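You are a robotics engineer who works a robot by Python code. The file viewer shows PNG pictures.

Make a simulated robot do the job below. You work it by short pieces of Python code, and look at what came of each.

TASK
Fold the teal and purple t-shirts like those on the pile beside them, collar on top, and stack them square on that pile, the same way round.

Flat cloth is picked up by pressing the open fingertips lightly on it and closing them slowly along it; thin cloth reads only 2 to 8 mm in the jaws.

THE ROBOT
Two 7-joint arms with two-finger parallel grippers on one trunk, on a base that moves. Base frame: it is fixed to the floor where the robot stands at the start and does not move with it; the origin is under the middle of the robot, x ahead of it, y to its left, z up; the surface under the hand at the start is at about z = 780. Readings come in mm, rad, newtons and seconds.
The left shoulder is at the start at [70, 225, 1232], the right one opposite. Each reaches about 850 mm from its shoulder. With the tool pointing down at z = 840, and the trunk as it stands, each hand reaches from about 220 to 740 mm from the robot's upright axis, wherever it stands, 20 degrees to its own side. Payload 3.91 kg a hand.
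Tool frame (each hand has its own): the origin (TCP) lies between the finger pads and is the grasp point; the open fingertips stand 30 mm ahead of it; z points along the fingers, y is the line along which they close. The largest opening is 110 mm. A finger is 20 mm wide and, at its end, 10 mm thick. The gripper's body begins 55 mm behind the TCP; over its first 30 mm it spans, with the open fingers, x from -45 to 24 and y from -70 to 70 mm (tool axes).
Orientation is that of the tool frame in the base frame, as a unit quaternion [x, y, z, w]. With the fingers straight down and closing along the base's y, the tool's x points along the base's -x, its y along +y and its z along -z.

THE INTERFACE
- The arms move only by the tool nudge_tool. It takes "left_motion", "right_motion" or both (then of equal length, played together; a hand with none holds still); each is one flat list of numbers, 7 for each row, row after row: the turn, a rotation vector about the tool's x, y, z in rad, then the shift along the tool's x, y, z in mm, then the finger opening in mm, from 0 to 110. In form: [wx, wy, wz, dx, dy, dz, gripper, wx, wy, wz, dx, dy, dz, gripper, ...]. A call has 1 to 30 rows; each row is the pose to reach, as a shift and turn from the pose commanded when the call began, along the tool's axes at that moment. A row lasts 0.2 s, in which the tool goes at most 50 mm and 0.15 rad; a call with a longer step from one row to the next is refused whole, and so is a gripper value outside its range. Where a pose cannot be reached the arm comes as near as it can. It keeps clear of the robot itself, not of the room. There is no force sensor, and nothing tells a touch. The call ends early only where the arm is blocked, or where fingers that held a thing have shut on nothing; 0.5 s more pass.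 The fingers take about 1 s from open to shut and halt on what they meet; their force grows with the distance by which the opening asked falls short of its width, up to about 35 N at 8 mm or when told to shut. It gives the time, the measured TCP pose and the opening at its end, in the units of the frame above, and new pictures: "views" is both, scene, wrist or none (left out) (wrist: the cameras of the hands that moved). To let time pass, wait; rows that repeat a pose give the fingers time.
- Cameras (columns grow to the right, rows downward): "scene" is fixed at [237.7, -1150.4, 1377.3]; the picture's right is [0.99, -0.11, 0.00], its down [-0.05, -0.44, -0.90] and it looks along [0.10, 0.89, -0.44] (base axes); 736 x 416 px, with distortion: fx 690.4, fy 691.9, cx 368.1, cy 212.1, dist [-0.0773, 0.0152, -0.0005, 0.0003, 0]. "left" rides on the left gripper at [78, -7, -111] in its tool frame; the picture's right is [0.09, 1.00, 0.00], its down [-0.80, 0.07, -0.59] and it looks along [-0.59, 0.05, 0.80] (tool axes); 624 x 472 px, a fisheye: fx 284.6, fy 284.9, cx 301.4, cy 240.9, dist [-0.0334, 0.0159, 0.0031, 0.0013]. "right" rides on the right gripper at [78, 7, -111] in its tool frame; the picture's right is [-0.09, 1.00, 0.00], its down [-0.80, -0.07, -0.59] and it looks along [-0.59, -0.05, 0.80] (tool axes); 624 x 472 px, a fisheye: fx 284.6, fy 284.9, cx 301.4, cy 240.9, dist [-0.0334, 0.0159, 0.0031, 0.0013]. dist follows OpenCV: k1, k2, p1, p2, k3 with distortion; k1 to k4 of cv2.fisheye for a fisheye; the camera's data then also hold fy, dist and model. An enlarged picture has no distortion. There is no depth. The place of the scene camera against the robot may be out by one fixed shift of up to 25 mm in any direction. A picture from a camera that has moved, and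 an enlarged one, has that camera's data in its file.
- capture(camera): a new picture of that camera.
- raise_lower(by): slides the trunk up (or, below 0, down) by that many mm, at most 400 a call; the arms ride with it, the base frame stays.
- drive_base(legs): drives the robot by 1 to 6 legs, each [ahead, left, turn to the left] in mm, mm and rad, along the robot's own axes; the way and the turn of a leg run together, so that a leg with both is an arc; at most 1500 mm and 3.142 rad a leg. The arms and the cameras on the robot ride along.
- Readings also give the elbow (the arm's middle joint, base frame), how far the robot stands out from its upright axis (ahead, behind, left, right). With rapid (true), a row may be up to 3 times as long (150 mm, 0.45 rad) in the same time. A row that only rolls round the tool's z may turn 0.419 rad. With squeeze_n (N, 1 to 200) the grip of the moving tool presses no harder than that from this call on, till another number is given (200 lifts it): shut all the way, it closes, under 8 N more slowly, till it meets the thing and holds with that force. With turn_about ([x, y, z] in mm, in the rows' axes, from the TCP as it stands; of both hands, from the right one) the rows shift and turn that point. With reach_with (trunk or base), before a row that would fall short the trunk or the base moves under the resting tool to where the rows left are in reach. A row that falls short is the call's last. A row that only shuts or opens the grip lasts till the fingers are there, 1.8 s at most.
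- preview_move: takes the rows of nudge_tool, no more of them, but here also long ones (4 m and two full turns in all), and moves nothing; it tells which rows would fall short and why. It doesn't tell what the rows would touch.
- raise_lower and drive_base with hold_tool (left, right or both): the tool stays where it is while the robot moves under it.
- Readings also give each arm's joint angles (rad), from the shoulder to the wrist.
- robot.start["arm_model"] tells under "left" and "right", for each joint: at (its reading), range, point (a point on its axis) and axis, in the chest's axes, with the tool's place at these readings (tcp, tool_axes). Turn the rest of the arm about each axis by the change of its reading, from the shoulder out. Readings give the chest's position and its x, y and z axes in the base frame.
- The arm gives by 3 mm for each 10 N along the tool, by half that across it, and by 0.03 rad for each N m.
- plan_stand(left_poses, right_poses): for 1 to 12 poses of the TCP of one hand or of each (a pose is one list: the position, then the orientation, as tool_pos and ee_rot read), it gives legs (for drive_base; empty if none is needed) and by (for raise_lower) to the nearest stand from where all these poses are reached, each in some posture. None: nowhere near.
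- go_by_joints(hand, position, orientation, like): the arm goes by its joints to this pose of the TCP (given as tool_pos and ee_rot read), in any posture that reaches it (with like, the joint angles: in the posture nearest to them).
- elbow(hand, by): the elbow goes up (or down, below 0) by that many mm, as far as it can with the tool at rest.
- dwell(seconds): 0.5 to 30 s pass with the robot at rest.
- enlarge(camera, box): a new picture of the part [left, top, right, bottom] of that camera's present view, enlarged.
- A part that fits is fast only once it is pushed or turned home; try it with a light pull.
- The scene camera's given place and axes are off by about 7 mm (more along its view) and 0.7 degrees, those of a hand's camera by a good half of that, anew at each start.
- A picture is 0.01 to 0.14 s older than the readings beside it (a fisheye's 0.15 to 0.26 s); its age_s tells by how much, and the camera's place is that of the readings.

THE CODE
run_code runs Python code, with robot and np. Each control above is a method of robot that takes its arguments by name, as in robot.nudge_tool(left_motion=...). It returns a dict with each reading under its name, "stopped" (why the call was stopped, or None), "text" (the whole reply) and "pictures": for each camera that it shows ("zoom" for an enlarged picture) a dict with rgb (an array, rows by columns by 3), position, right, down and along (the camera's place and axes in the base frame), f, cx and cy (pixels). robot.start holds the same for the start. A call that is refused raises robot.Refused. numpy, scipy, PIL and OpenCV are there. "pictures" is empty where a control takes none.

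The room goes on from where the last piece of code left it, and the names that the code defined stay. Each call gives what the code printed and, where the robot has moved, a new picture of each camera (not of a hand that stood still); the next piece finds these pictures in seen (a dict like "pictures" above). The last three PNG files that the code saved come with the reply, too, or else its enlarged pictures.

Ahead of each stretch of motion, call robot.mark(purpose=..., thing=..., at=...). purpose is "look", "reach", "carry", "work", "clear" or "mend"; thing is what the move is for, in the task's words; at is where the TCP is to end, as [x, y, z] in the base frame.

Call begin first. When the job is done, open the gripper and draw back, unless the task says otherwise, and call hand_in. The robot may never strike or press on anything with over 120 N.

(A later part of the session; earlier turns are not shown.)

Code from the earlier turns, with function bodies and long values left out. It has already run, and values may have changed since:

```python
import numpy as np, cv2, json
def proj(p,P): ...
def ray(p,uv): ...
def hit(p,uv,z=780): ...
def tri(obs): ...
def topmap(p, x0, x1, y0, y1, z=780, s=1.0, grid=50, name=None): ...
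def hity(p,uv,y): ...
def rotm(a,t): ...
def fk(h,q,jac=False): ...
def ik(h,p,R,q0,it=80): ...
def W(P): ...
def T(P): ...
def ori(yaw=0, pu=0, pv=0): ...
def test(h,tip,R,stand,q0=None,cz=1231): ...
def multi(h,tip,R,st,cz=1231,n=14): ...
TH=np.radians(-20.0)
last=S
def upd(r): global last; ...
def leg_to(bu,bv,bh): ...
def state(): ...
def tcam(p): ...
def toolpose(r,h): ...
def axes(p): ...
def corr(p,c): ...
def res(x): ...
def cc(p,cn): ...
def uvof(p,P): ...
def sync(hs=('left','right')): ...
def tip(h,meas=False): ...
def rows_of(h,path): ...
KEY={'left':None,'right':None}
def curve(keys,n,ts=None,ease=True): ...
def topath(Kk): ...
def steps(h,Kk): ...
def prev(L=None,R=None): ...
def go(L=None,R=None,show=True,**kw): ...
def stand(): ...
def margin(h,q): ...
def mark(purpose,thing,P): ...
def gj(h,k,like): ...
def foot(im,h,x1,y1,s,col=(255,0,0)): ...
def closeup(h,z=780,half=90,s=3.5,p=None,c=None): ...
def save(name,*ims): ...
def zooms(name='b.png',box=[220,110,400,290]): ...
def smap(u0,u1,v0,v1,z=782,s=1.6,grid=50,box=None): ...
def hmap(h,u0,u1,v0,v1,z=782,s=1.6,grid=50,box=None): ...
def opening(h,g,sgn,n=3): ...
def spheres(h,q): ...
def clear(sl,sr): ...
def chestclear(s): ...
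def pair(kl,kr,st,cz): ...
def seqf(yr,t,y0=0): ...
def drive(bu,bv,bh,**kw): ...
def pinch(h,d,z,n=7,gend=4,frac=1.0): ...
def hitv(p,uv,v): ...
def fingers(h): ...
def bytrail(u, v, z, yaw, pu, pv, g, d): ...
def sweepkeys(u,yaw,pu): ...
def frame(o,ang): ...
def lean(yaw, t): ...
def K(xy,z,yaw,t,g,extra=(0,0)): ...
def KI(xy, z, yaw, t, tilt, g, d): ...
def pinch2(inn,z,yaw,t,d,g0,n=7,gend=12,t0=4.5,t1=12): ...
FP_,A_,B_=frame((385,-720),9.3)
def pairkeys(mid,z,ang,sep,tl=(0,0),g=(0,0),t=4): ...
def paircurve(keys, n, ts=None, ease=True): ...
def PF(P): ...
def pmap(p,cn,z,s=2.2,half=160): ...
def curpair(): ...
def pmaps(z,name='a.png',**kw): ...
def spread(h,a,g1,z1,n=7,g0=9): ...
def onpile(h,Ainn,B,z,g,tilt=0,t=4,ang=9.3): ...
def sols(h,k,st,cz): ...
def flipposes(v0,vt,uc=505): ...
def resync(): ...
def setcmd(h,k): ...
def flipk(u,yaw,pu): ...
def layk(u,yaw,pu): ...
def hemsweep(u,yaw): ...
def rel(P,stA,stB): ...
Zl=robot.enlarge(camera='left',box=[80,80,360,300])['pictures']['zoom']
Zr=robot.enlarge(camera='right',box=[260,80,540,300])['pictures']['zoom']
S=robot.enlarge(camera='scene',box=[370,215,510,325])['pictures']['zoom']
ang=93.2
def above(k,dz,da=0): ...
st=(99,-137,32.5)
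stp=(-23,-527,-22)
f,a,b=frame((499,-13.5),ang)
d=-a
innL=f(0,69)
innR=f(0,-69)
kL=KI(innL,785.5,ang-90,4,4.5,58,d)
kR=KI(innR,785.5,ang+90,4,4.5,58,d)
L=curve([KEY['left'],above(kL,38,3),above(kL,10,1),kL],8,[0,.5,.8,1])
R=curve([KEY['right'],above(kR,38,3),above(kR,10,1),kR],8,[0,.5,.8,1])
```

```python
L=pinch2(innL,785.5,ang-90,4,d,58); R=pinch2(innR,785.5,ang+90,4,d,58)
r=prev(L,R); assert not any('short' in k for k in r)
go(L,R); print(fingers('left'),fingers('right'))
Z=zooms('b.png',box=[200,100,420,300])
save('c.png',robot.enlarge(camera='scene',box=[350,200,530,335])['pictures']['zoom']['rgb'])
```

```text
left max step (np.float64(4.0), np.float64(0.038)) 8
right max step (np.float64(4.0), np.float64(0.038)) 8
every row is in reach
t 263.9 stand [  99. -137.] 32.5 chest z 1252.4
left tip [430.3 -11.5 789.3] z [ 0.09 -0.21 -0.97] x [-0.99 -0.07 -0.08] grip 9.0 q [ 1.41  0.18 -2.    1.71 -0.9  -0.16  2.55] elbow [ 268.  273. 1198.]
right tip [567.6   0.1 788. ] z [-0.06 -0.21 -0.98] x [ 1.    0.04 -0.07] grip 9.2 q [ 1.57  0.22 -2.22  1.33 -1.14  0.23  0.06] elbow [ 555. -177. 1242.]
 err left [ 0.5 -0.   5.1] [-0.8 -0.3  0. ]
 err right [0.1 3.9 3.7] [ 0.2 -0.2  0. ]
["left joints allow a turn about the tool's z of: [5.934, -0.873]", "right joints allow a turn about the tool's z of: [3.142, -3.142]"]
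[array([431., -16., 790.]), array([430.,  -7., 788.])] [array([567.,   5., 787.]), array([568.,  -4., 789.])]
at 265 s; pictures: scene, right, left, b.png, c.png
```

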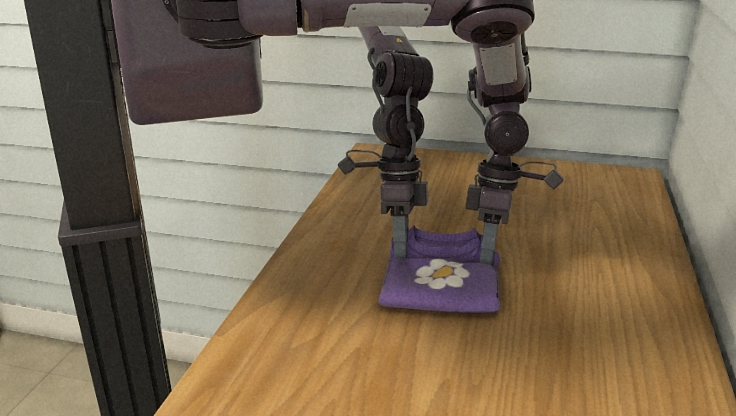

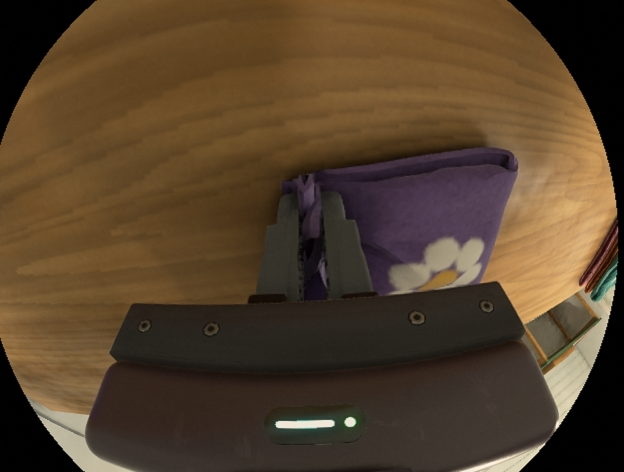

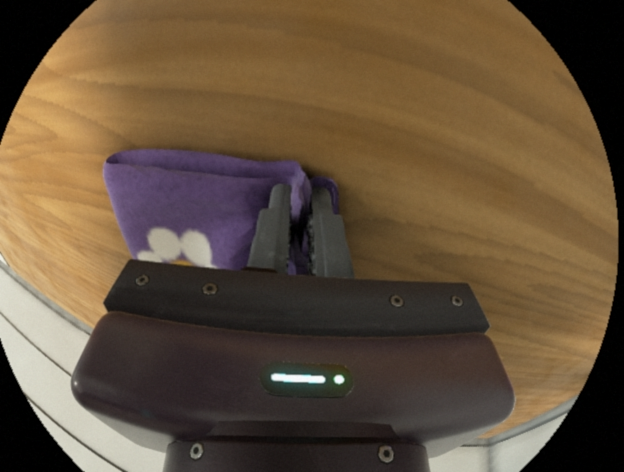

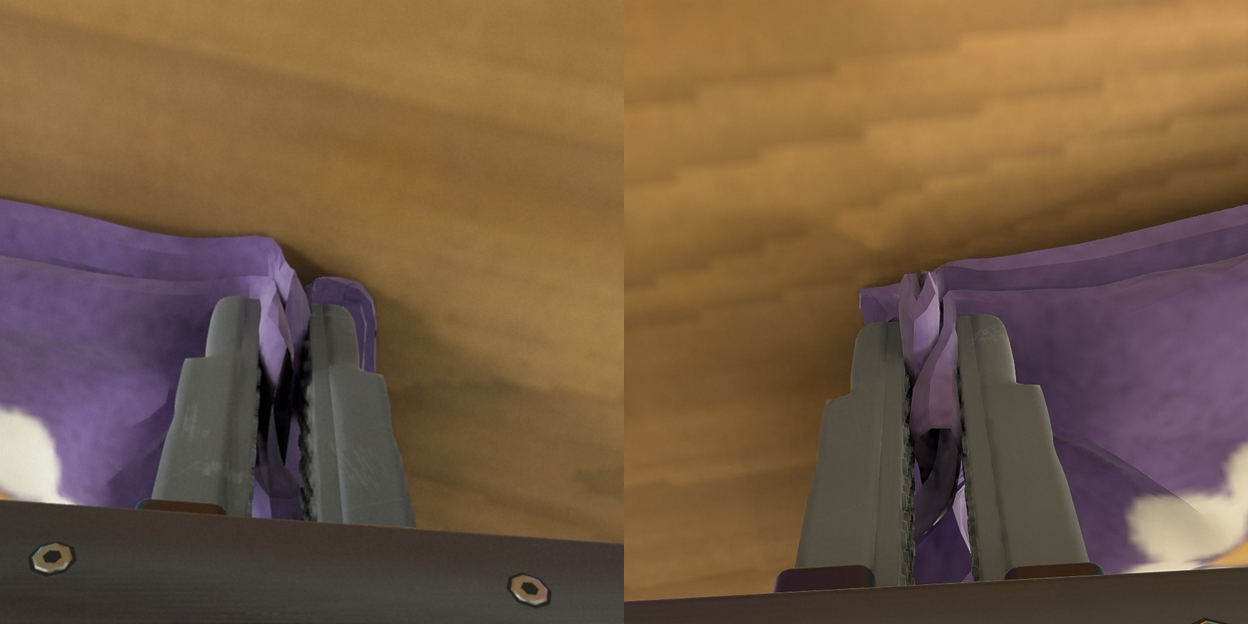

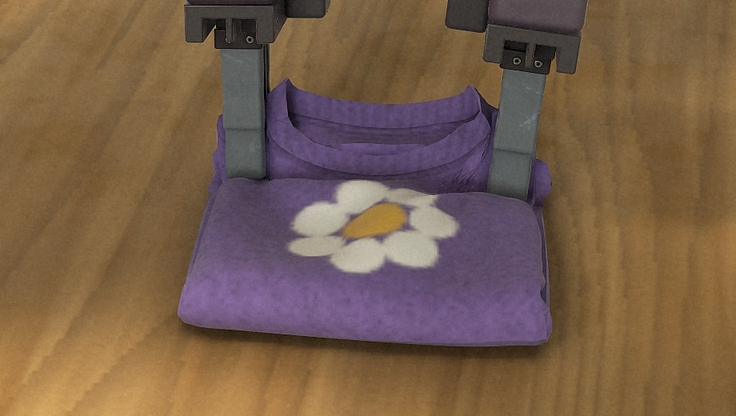

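```python
c0=curpair(); c0[5:7]=[12,12]; print(np.round(c0,1))
k1=[c0[0]+0.5,c0[1]-6,820,93.2,138,10,10]; k2=[c0[0]+1,c0[1]-22,862,93.2,138,6,6]
L,R=paircurve([c0,k1,k2],6)
r=prev(L,R); assert not any('short' in k for k in r)
mark('carry','purple t-shirt',L[-1])
go(L,R)
Z=zooms('b.png',box=[170,90,450,320])
save('c.png',robot.enlarge(camera='scene',box=[350,170,540,330])['pictures']['zoom']['rgb'])
```

```text
[ 498.7   -7.6  784.3 -266.8  138.    12.    12. ]
left max step (np.float64(138.4), np.float64(2.745)) 6
right max step (np.float64(142.2), np.float64(2.752)) 6
left hand would fall short: row 2, 3, 4, 5, 6 (row 2: joint 6, 7 at its end (1 is at the shoulder); short by 58.0 mm and 1.134 rad; another posture of the arm reaches the last pose; with reach_with the robot looks for a place from which the rows are in reach)
right hand would fall short: row 1, 2, 3 (row 1: the arm would meet the other arm; short by 89.0 mm and 1.536 rad; another posture of the arm reaches the last pose; with reach_with the robot looks for a place from which the rows are in reach)
Traceback (most recent call last):
  File "code121", line 4, in <module>
    r=prev(L,R); assert not any('short' in k for k in r)
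                        ^^^^^^^^^^^^^^^^^^^^^^^^^^^^^^^^
AssertionError
at 265 s; pictures: scene
```

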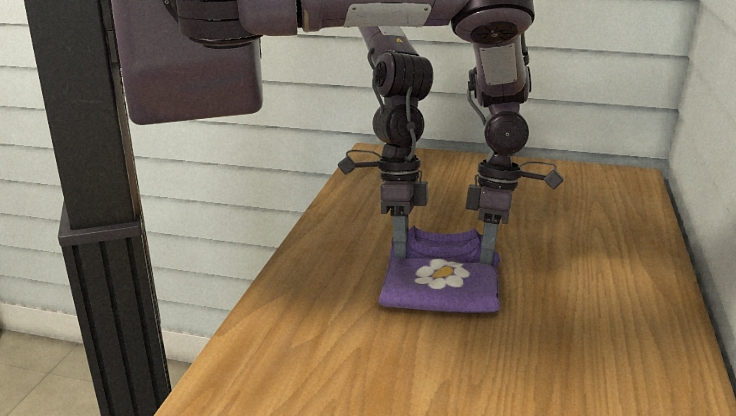

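```python
c0[3]%=360
L,R=paircurve([c0,k1,k2],6)
r=prev(L,R); assert not any('short' in k for k in r) and steps('left',L)[1]<0.1
mark('carry','purple t-shirt',L[-1])
go(L,R)
Z=zooms('b.png',box=[170,90,450,320])
save('c.png',robot.enlarge(camera='scene',box=[350,170,540,330])['pictures']['zoom']['rgb'])
```

```text
left max step (np.float64(17.7), np.float64(0.026)) 6
right max step (np.float64(17.7), np.float64(0.026)) 6
every row is in reach
t 266.3 stand [  99. -137.] 32.5 chest z 1250.7
left tip [429.6 -31.6 862.4] z [ 0.08 -0.1  -0.99] x [-1.   -0.07 -0.07] grip 8.8 q [ 1.56  0.05 -1.88  1.8  -1.15 -0.12  2.8 ] elbow [ 293.  245. 1243.]
right tip [568.5 -23.6 862.3] z [-0.07 -0.11 -0.99] x [ 1.    0.05 -0.07] grip 8.8 q [ 1.77  0.45 -2.17  1.65 -1.15  0.22  0.11] elbow [ 571. -245. 1295.]
 err left [-1.1  1.9  0.4] [ 0.1 -0.   0.2]
 err right [-0.1  2.2  0.3] [-0.1  0.1 -0.1]
["left joints allow a turn about the tool's z of: [3.84, -0.349]", "right joints allow a turn about the tool's z of: [2.967, -3.316]"]
at 267 s; pictures: scene, right, left, b.png, c.png
```

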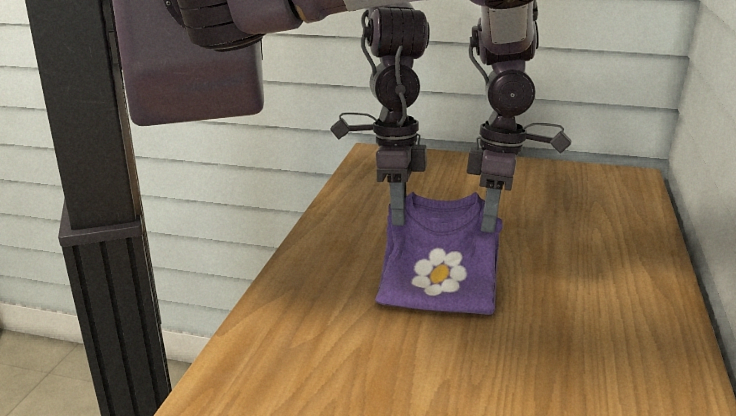

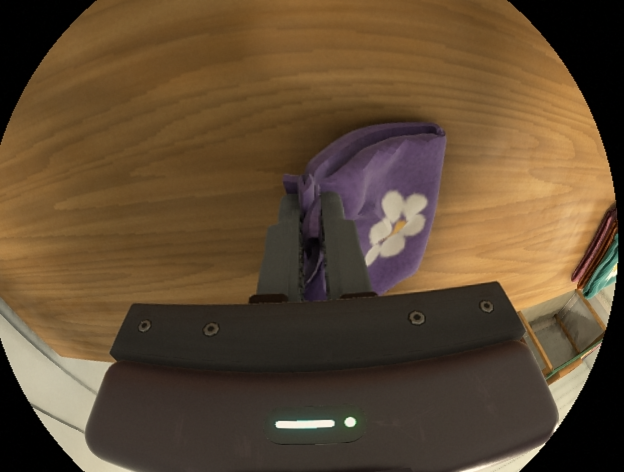

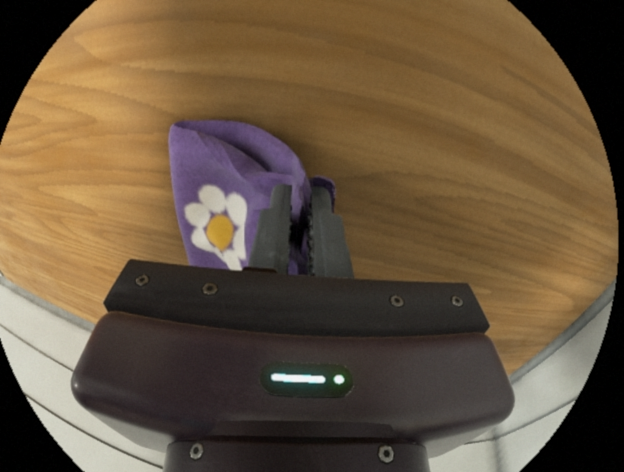

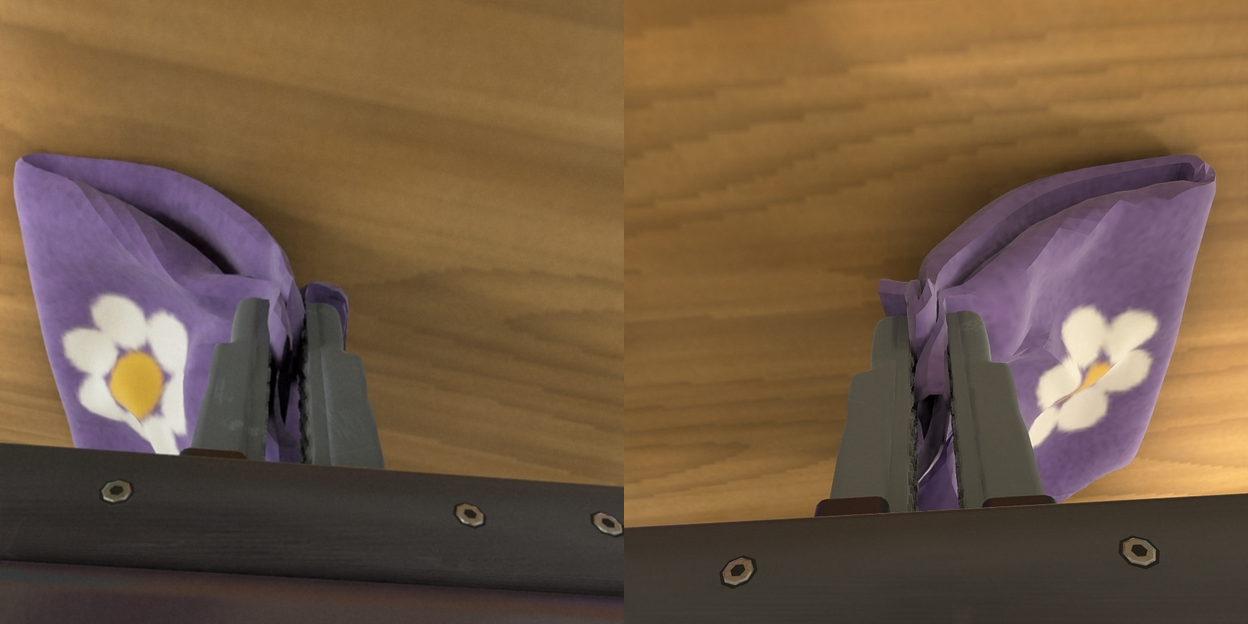

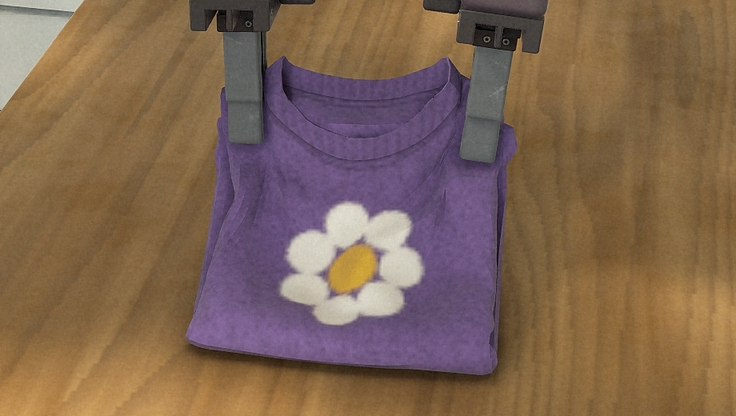

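```python
print(last['text'])
st=(*T([*last['robot x, y, heading'][:2],0])[:2],np.degrees(last['robot x, y, heading'][2]-TH)); print(st)
stp=(-23,-527,-22)
e=rel([*FP_(-92,0),1005,9.3],st,stp); print(e)
leg=leg_to(*stp); print(leg)
# arc
from scipy.linalg import expm
def arc(st,leg,s):
    M=expm(s*np.array([[0,-leg[2],leg[0]],[leg[2],0,leg[1]],[0,0,0]])); h=np.radians(st[2]); c,sn=np.cos(h),np.sin(h)
    return st[0]+c*M[0,2]-sn*M[1,2],st[1]+sn*M[0,2]+c*M[1,2],st[2]+np.degrees(s*leg[2])
for s in np.linspace(0,1,7):
    q=arc(st,leg,s); print(np.round(q),np.round(rel([*FP_(-92,0),1005,9.3],q,stp)))
```

```text
time: 266.3
left_tool_pos: [391.8, -173.1, 892.2]
left_ee_rot: [0.142, 0.988, -0.056, 0.027]
left_gripper_width: 8.8
left_joint angles: [1.564, 0.054, -1.881, 1.805, -1.147, -0.115, 2.798]
left_elbow: [359.0, 130.0, 1243.0]
right_tool_pos: [529.1, -214.1, 892.1]
right_ee_rot: [0.987, -0.148, -0.043, 0.048]
right_gripper_width: 8.8
right_joint angles: [1.77, 0.452, -2.168, 1.653, -1.15, 0.218, 0.106]
right_elbow: [453.0, -426.0, 1295.0]
left joints allow a turn about the tool's z of: [3.84, -0.349]
right joints allow a turn about the tool's z of: [2.967, -3.316]
trunk travel left (down, up): [-747.0, 193.0]
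robot x, y, heading: [46.3, -163.0, 0.218]
stands out: [570.0, 260.0, 290.0, 420.0]
chest position: [50.2, -166.0, 1250.7]
chest axes: [[0.977, 0.2131, -0.0044], [-0.2131, 0.977, 0.0012], [0.0045, -0.0002, 1.0]]
(np.float64(99.25705170447154), np.float64(-137.3343645521246), np.float64(32.49047993385195))
[np.float64(452.7124617905275), np.float64(0.14259945940968066), 1005, np.float64(63.790479933851955)]
[-163.45880554932683, -391.4435268597689, -0.9510382858376183]
[  99. -137.   32.] [ 453.    0. 1005.   64.]
[ 106. -208.   23.] [ 476. -128. 1005.   55.]
[ 101. -278.   14.] [ 480. -258. 1005.   46.]
[  85. -347.    5.] [ 463. -387. 1005.   37.]
[  59. -412.   -4.] [ 425. -511. 1005.   27.]
[  23. -473.  -13.] [ 369. -628. 1005.   18.]
[ -23. -527.  -22.] [ 294. -735. 1005.    9.]
at 267 s; pictures: none, as the robot has not moved
```

```python
c0=list(k2)
keys=[c0,[497,-40,930,91,138,5,5],[478,-24,982,78,138,4,4],[e[0],e[1],1005,e[3],138,4,4]]
L,R=paircurve(keys,12,[0,.38,.7,1])
r=prev(L,R); assert not any('short' in k for k in r) and steps('left',L)[1]<0.14
mark('carry','purple t-shirt',L[-1])
go(L,R)
save('c.png',robot.enlarge(camera='scene',box=[280,60,560,300])['pictures']['zoom']['rgb'])
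```

```text
left max step (np.float64(22.9), np.float64(0.089)) 12
right max step (np.float64(19.6), np.float64(0.088)) 12
every row is in reach
t 269.7 stand [  99. -137.] 32.5 chest z 1252.3
left tip [ 389.4   32.8 1005.5] z [ 0.03 -0.1  -1.  ] x [-0.9   0.44 -0.07] grip 8.5 q [ 1.97  0.32 -1.77  2.11 -1.21  0.29  2.36] elbow [ 224.  297. 1361.]
right tip [ 514.4  -28.  1005.4] z [-0.1  -0.03 -0.99] x [ 0.89 -0.44 -0.07] grip 8.8 q [ 2.09  0.6  -2.03  1.99 -1.26  0.42  0.79] elbow [ 553. -303. 1372.]
 err left [-1.5  2.2  0.5] [-0.   0.3  0. ]
 err right [-0.2  2.3  0.4] [0.1 0.1 0.2]
["left joints allow a turn about the tool's z of: [5.76, -0.698]", "right joints allow a turn about the tool's z of: [2.269, -4.014]"]
at 270 s; pictures: scene, right, left, c.png
```

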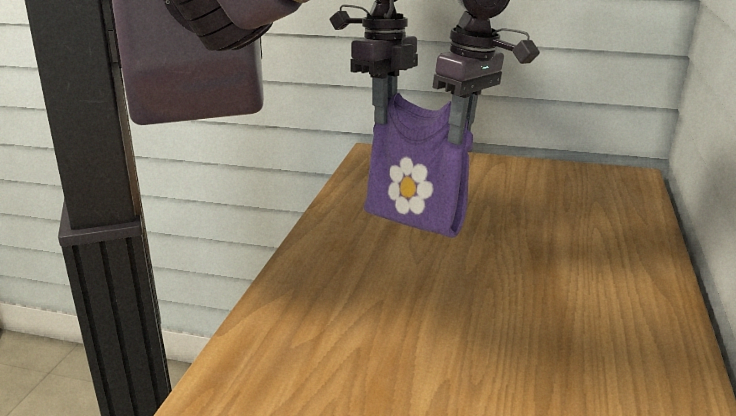

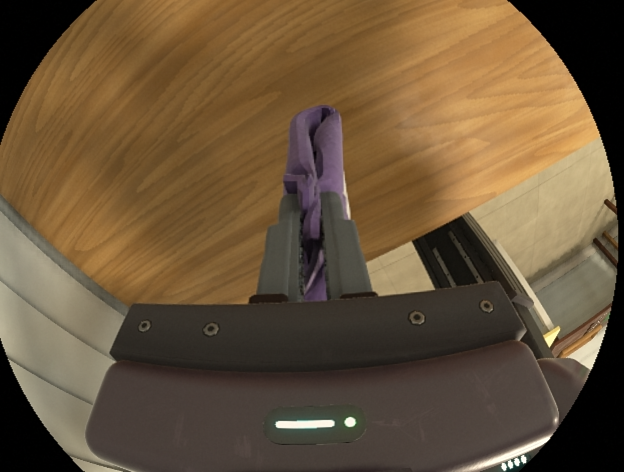

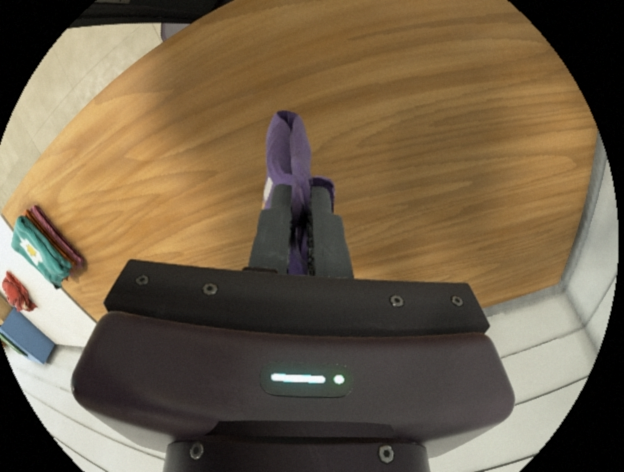

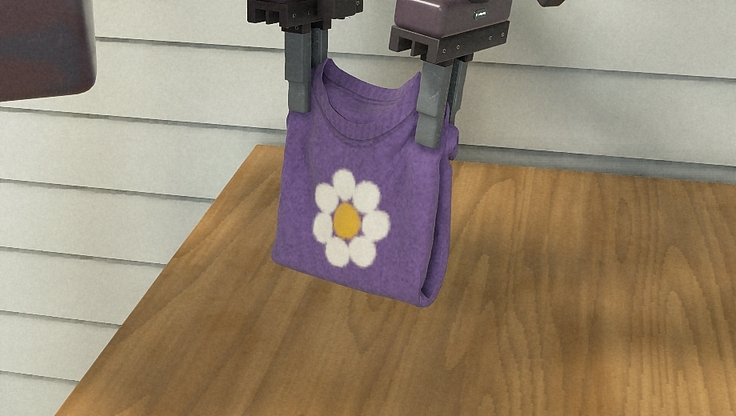

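```python
S=robot.enlarge(camera='scene',box=[340,150,490,250])['pictures']['zoom']; save('c.png',S['rgb'])
Z=zooms('b.png',box=[240,80,370,210]); print(tip('left',True),tip('right',True))
```

```text
[ 389.35   32.78 1005.55] [ 514.4   -28.05 1005.35]
at 271 s; pictures: c.png, b.png
```

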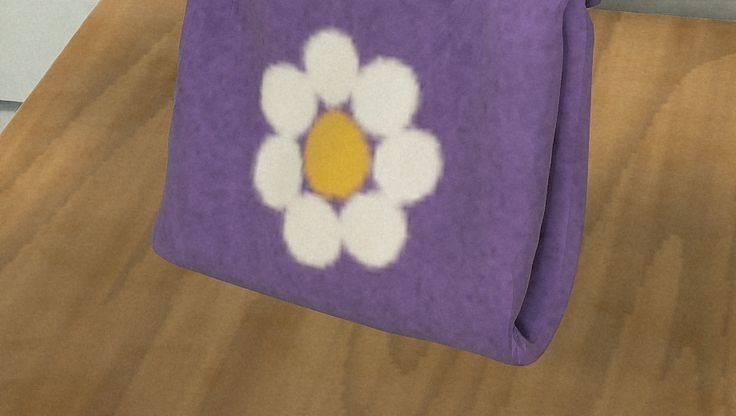

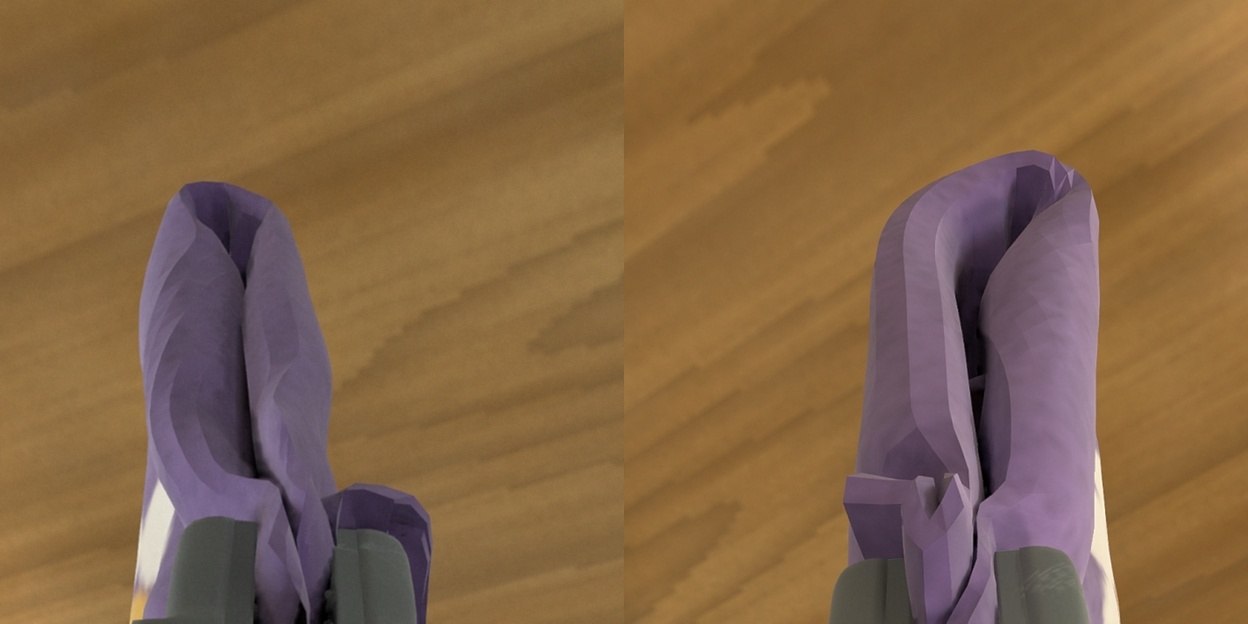

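```python
s=cc(S,'scene'); zr=cc(Z['right'],'right'); zl=cc(Z['left'],'left')
mid=(tip('left',True)+tip('right',True))/2; f_,a_,b_=frame(mid[:2],63.8)
for o in ([(s,(158,255)),(zl,(218,182))],[(s,(526,365)),(zr,(412,151))]):
    X,e_=tri(o); dd=X-mid; print(X.round(),np.round(e_,1),'a,b,z',round(dd[:2]@a_),round(dd[:2]@b_),round(dd[2]))
```

```text
[363.  10. 850.] [1.2 1.2] a,b,z -32 83 -155
[519. -67. 861.] [1.8 1.8] a,b,z -33 -91 -145
at 271 s; pictures: none, as the robot has not moved
```

```python
c0=[e[0],e[1],1005,e[3],138,4,4]; c1=[e[0],e[1],1025,e[3],138,4,4]
L,R=paircurve([c0,c1],2)
r=prev(L,R); assert not any('short' in k for k in r)
mark('carry','purple t-shirt',[*FP_(-92,69),1025])
go(L,R,show=False)
drive(*stp)
print(PF(tip('left',True)),PF(tip('right',True)))
pmaps(830)
```

```text
left max step (np.float64(10.0), np.float64(0.0)) 2
right max step (np.float64(10.0), np.float64(0.0)) 2
every row is in reach
t 275.1 stand [ -21. -528.] -22.1 chest z 1252.8
left tip [ 289.2 -665.4 1025.5] z [-0.06 -0.08 -0.99] x [-0.17  0.98 -0.07] grip 8.5 q [ 2.    0.34 -1.74  2.11 -1.23  0.34  2.36] elbow [ 403. -371. 1371.]
right tip [ 312.4 -801.7 1025.1] z [-0.08  0.05 -1.  ] x [ 0.16 -0.98 -0.07] grip 8.8 q [ 2.18  0.59 -2.07  2.   -1.23  0.49  0.81] elbow [ 105. -987. 1394.]
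{'left': array([ 289.22, -665.39, 1025.45,  -80.43,   -3.38,   -4.67,    0.  ]), 'right': array([ 312.41, -801.67, 1025.13,   99.31,   -4.42,    3.12,    0.  ])}
[[ -85.7   69.4 1025.5]] [[ -84.8  -68.9 1025.1]]
at 276 s; pictures: scene, right, left, a.png
```

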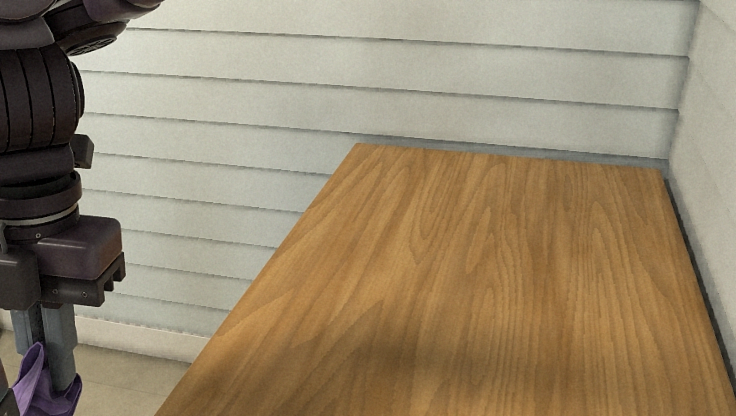

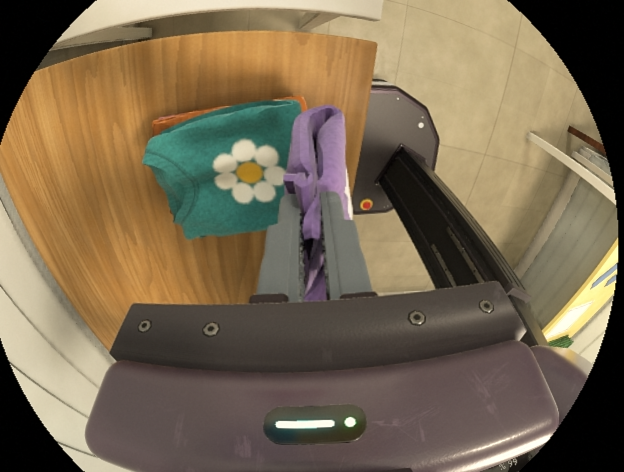

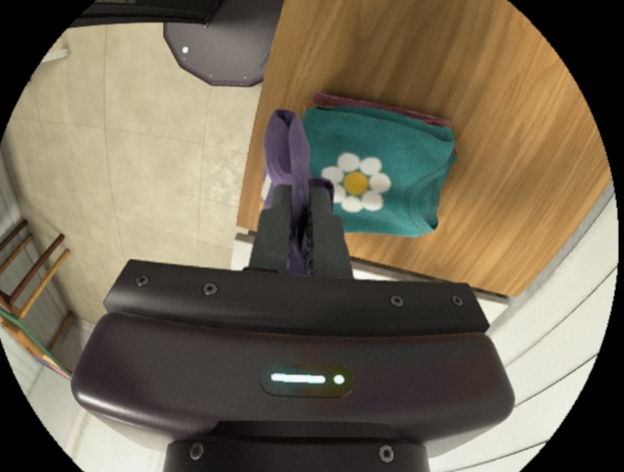

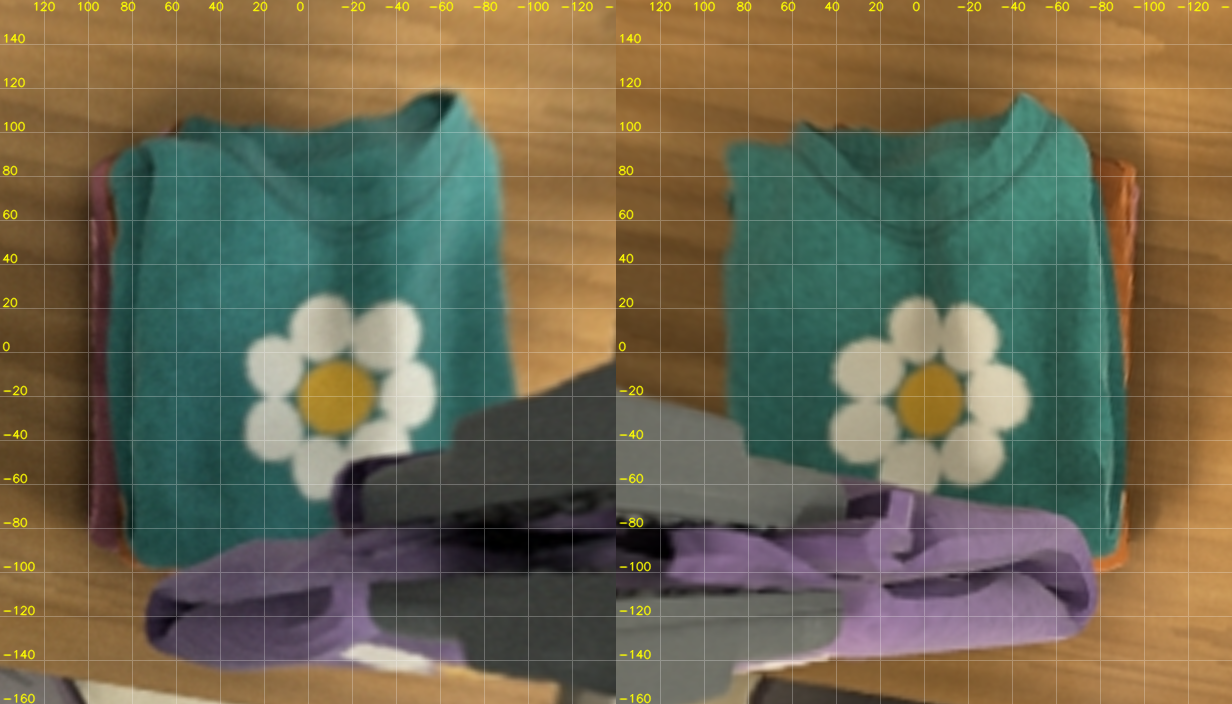

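```python
Zl=robot.enlarge(camera='left',box=[250,70,480,260])['pictures']['zoom']; Zr=robot.enlarge(camera='right',box=[130,70,360,260])['pictures']['zoom']
save('b.png',Zl['rgb'],Zr['rgb'])
ims=[]
for z in (835,845):
    a1=pmap(Zl,'left',z); a2=pmap(Zr,'right',z); ims.append(((a1.astype(int)+a2)//2).astype(np.uint8))
save('a.png',*ims)
save('c.png',pmap(Zl,'left',870),pmap(Zr,'right',880))
```

```text
at 280 s; pictures: b.png, a.png, c.png
```

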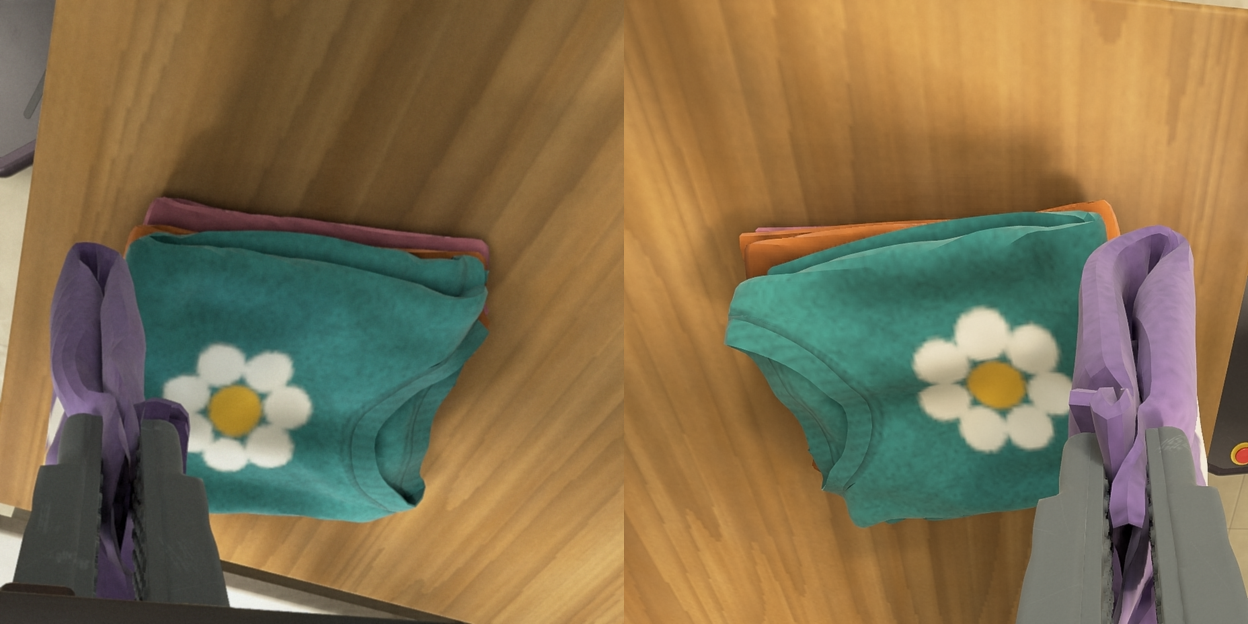

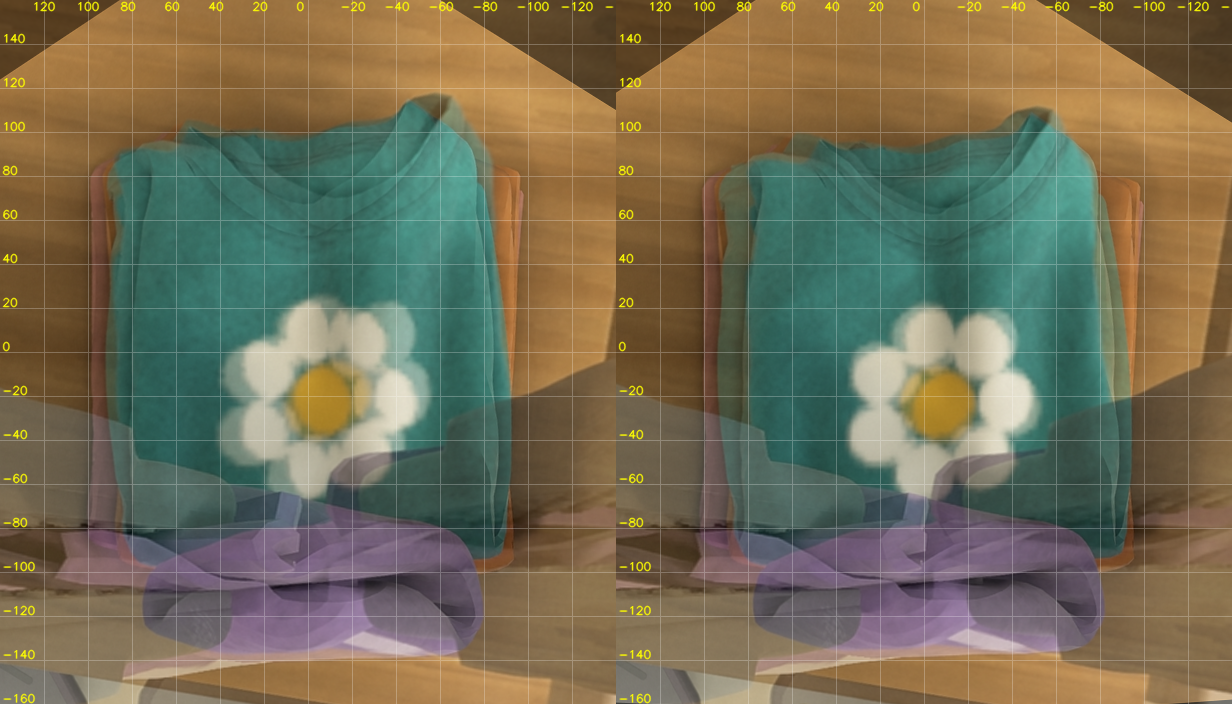

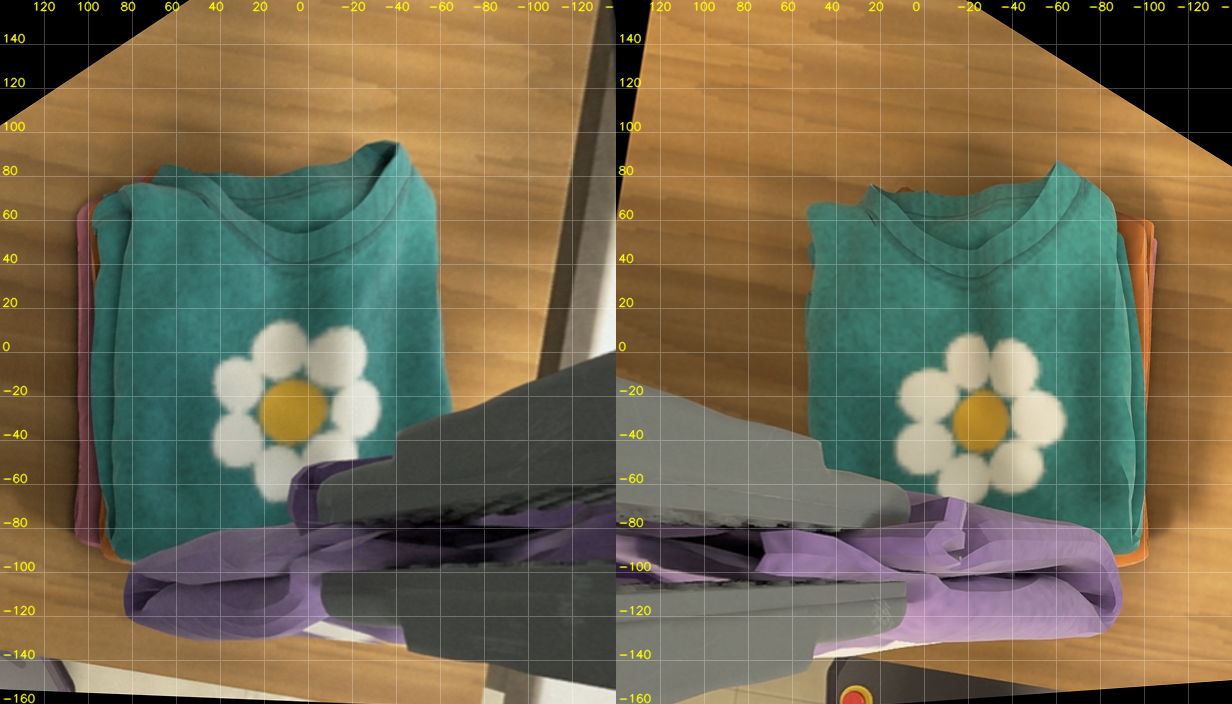

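```python
def pk(A,z,tl,B=1.0,an=9.3,sep=138): return [*FP_(A,B),z,an,sep,tl,tl]
c0=curpair(); c0[3]=(c0[3]+180)%360-180; c0[5:7]=[4,4]; print(np.round(c0,1))
keys=[c0,pk(-69,996,4),pk(-53,968,5),pk(-22,930,7)]
L,R=paircurve(keys,10,[0,.33,.62,1])
r=prev(L,R); assert not any('short' in k for k in r) and steps('left',L)[1]<0.1 and steps('right',R)[1]<0.1
mark('carry','purple t-shirt',L[-1])
go(L,R)
print(PF(tip('left',True)),PF(tip('right',True)))
pmaps(843)
Z=zooms('b.png',box=[170,60,450,300])
```

```text
[ 300.8 -733.5 1025.3    9.7  138.2    4.     4. ]
left max step (np.float64(14.8), np.float64(0.01)) 10
right max step (np.float64(14.8), np.float64(0.01)) 10
every row is in reach
t 286.1 stand [ -21. -528.] -22.1 chest z 1253.2
left tip [ 351.9 -654.8  930.3] z [-0.1  -0.09 -0.99] x [-0.16  0.98 -0.07] grip 8.5 q [ 1.83  0.4  -1.96  1.94 -1.1   0.18  2.08] elbow [ 421. -358. 1318.]
right tip [ 374.5 -789.8  930.4] z [-0.13  0.05 -0.99] x [ 0.16 -0.98 -0.07] grip 8.8 q [ 1.92  0.34 -2.15  1.66 -1.14  0.42  0.72] elbow [ 182. -946. 1342.]
 err left [-0.1 -0.3  0.3] [-0.3 -0.3  0.2]
 err right [0.3 0.8 0.4] [-0. -0.  0.]
["left joints allow a turn about the tool's z of: [5.411, -1.047]", "right joints allow a turn about the tool's z of: [2.443, -3.84]"]
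[[-22.2  69.7 930.3]] [[-21.6 -67.2 930.4]]
at 288 s; pictures: scene, right, left, a.png, b.png
```

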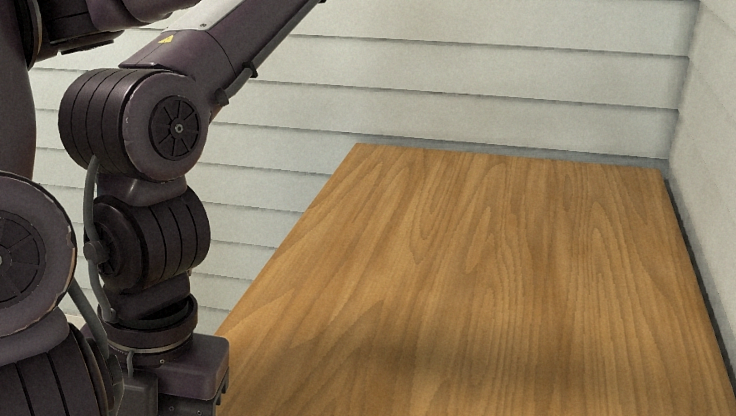

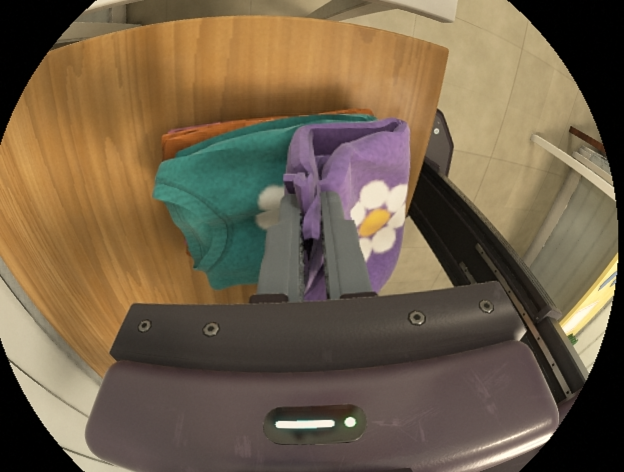

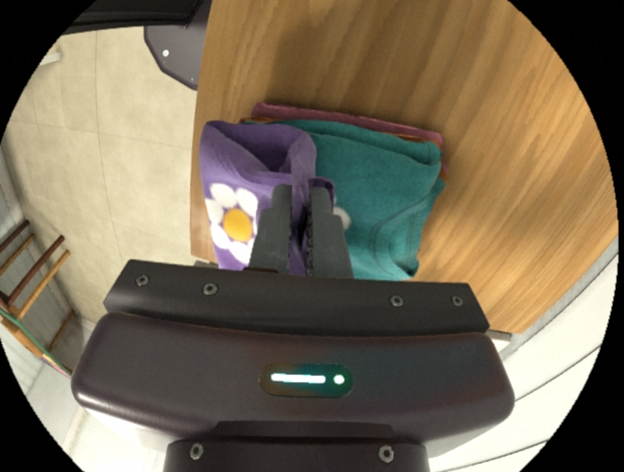

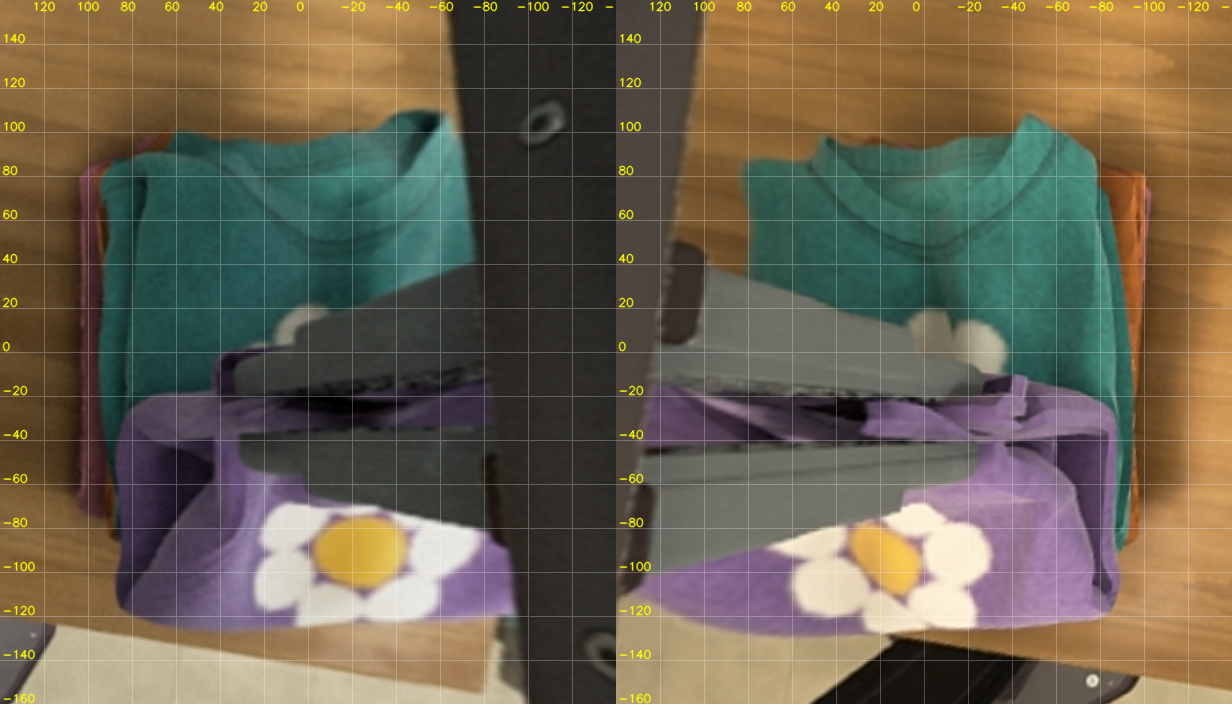

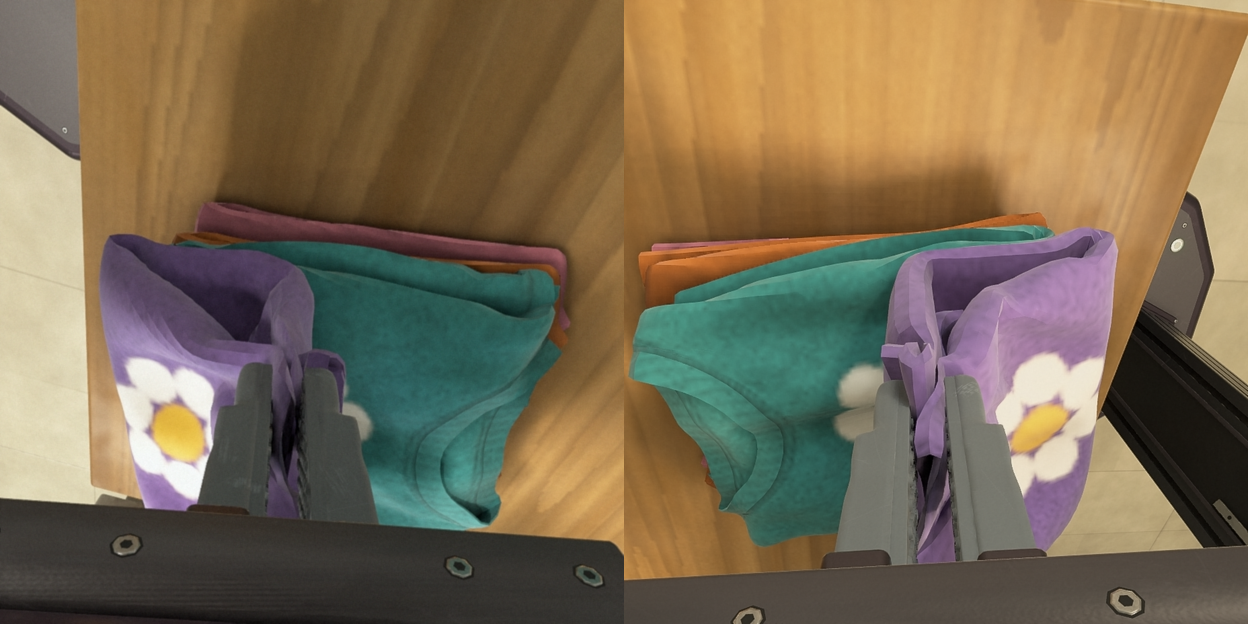

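```python
keys=[pk(-22,930,7),pk(10,902,9),pk(35,874,11),pk(46,853,12)]
L,R=paircurve(keys,8,[0,.38,.72,1])
r=prev(L,R); assert not any('short' in k for k in r) and steps('left',L)[1]<0.1 and steps('right',R)[1]<0.1
mark('carry','purple t-shirt',L[-1])
go(L,R)
print(PF(tip('left',True)),PF(tip('right',True)))
pmaps(852)
Z=zooms('b.png',box=[130,60,490,300])
```

```text
left max step (np.float64(18.3), np.float64(0.017)) 8
right max step (np.float64(18.3), np.float64(0.017)) 8
every row is in reach
t 292.7 stand [ -21. -528.] -22.1 chest z 1252.5
left tip [ 419.1 -643.   853.3] z [-0.2  -0.1  -0.98] x [-0.16  0.99 -0.07] grip 8.5 q [ 1.69  0.4  -2.1   1.62 -0.98  0.27  1.76] elbow [ 427. -358. 1275.]
right tip [ 441.7 -779.4  852.9] z [-0.21  0.03 -0.98] x [ 0.16 -0.98 -0.07] grip 8.8 q [ 1.68  0.   -2.26  1.07 -1.14  0.57  0.53] elbow [ 242. -864. 1273.]
 err left [0.  0.5 0.3] [-0.   0.1 -0.2]
 err right [ 0.4  0.3 -0.1] [-0.1 -0.4  0.1]
["left joints allow a turn about the tool's z of: [5.061, -1.396]", "right joints allow a turn about the tool's z of: [2.618, -3.665]"]
[[ 46.1  70.5 853.3]] [[ 46.4 -67.8 852.9]]
at 295 s; pictures: scene, right, left, a.png, b.png
```

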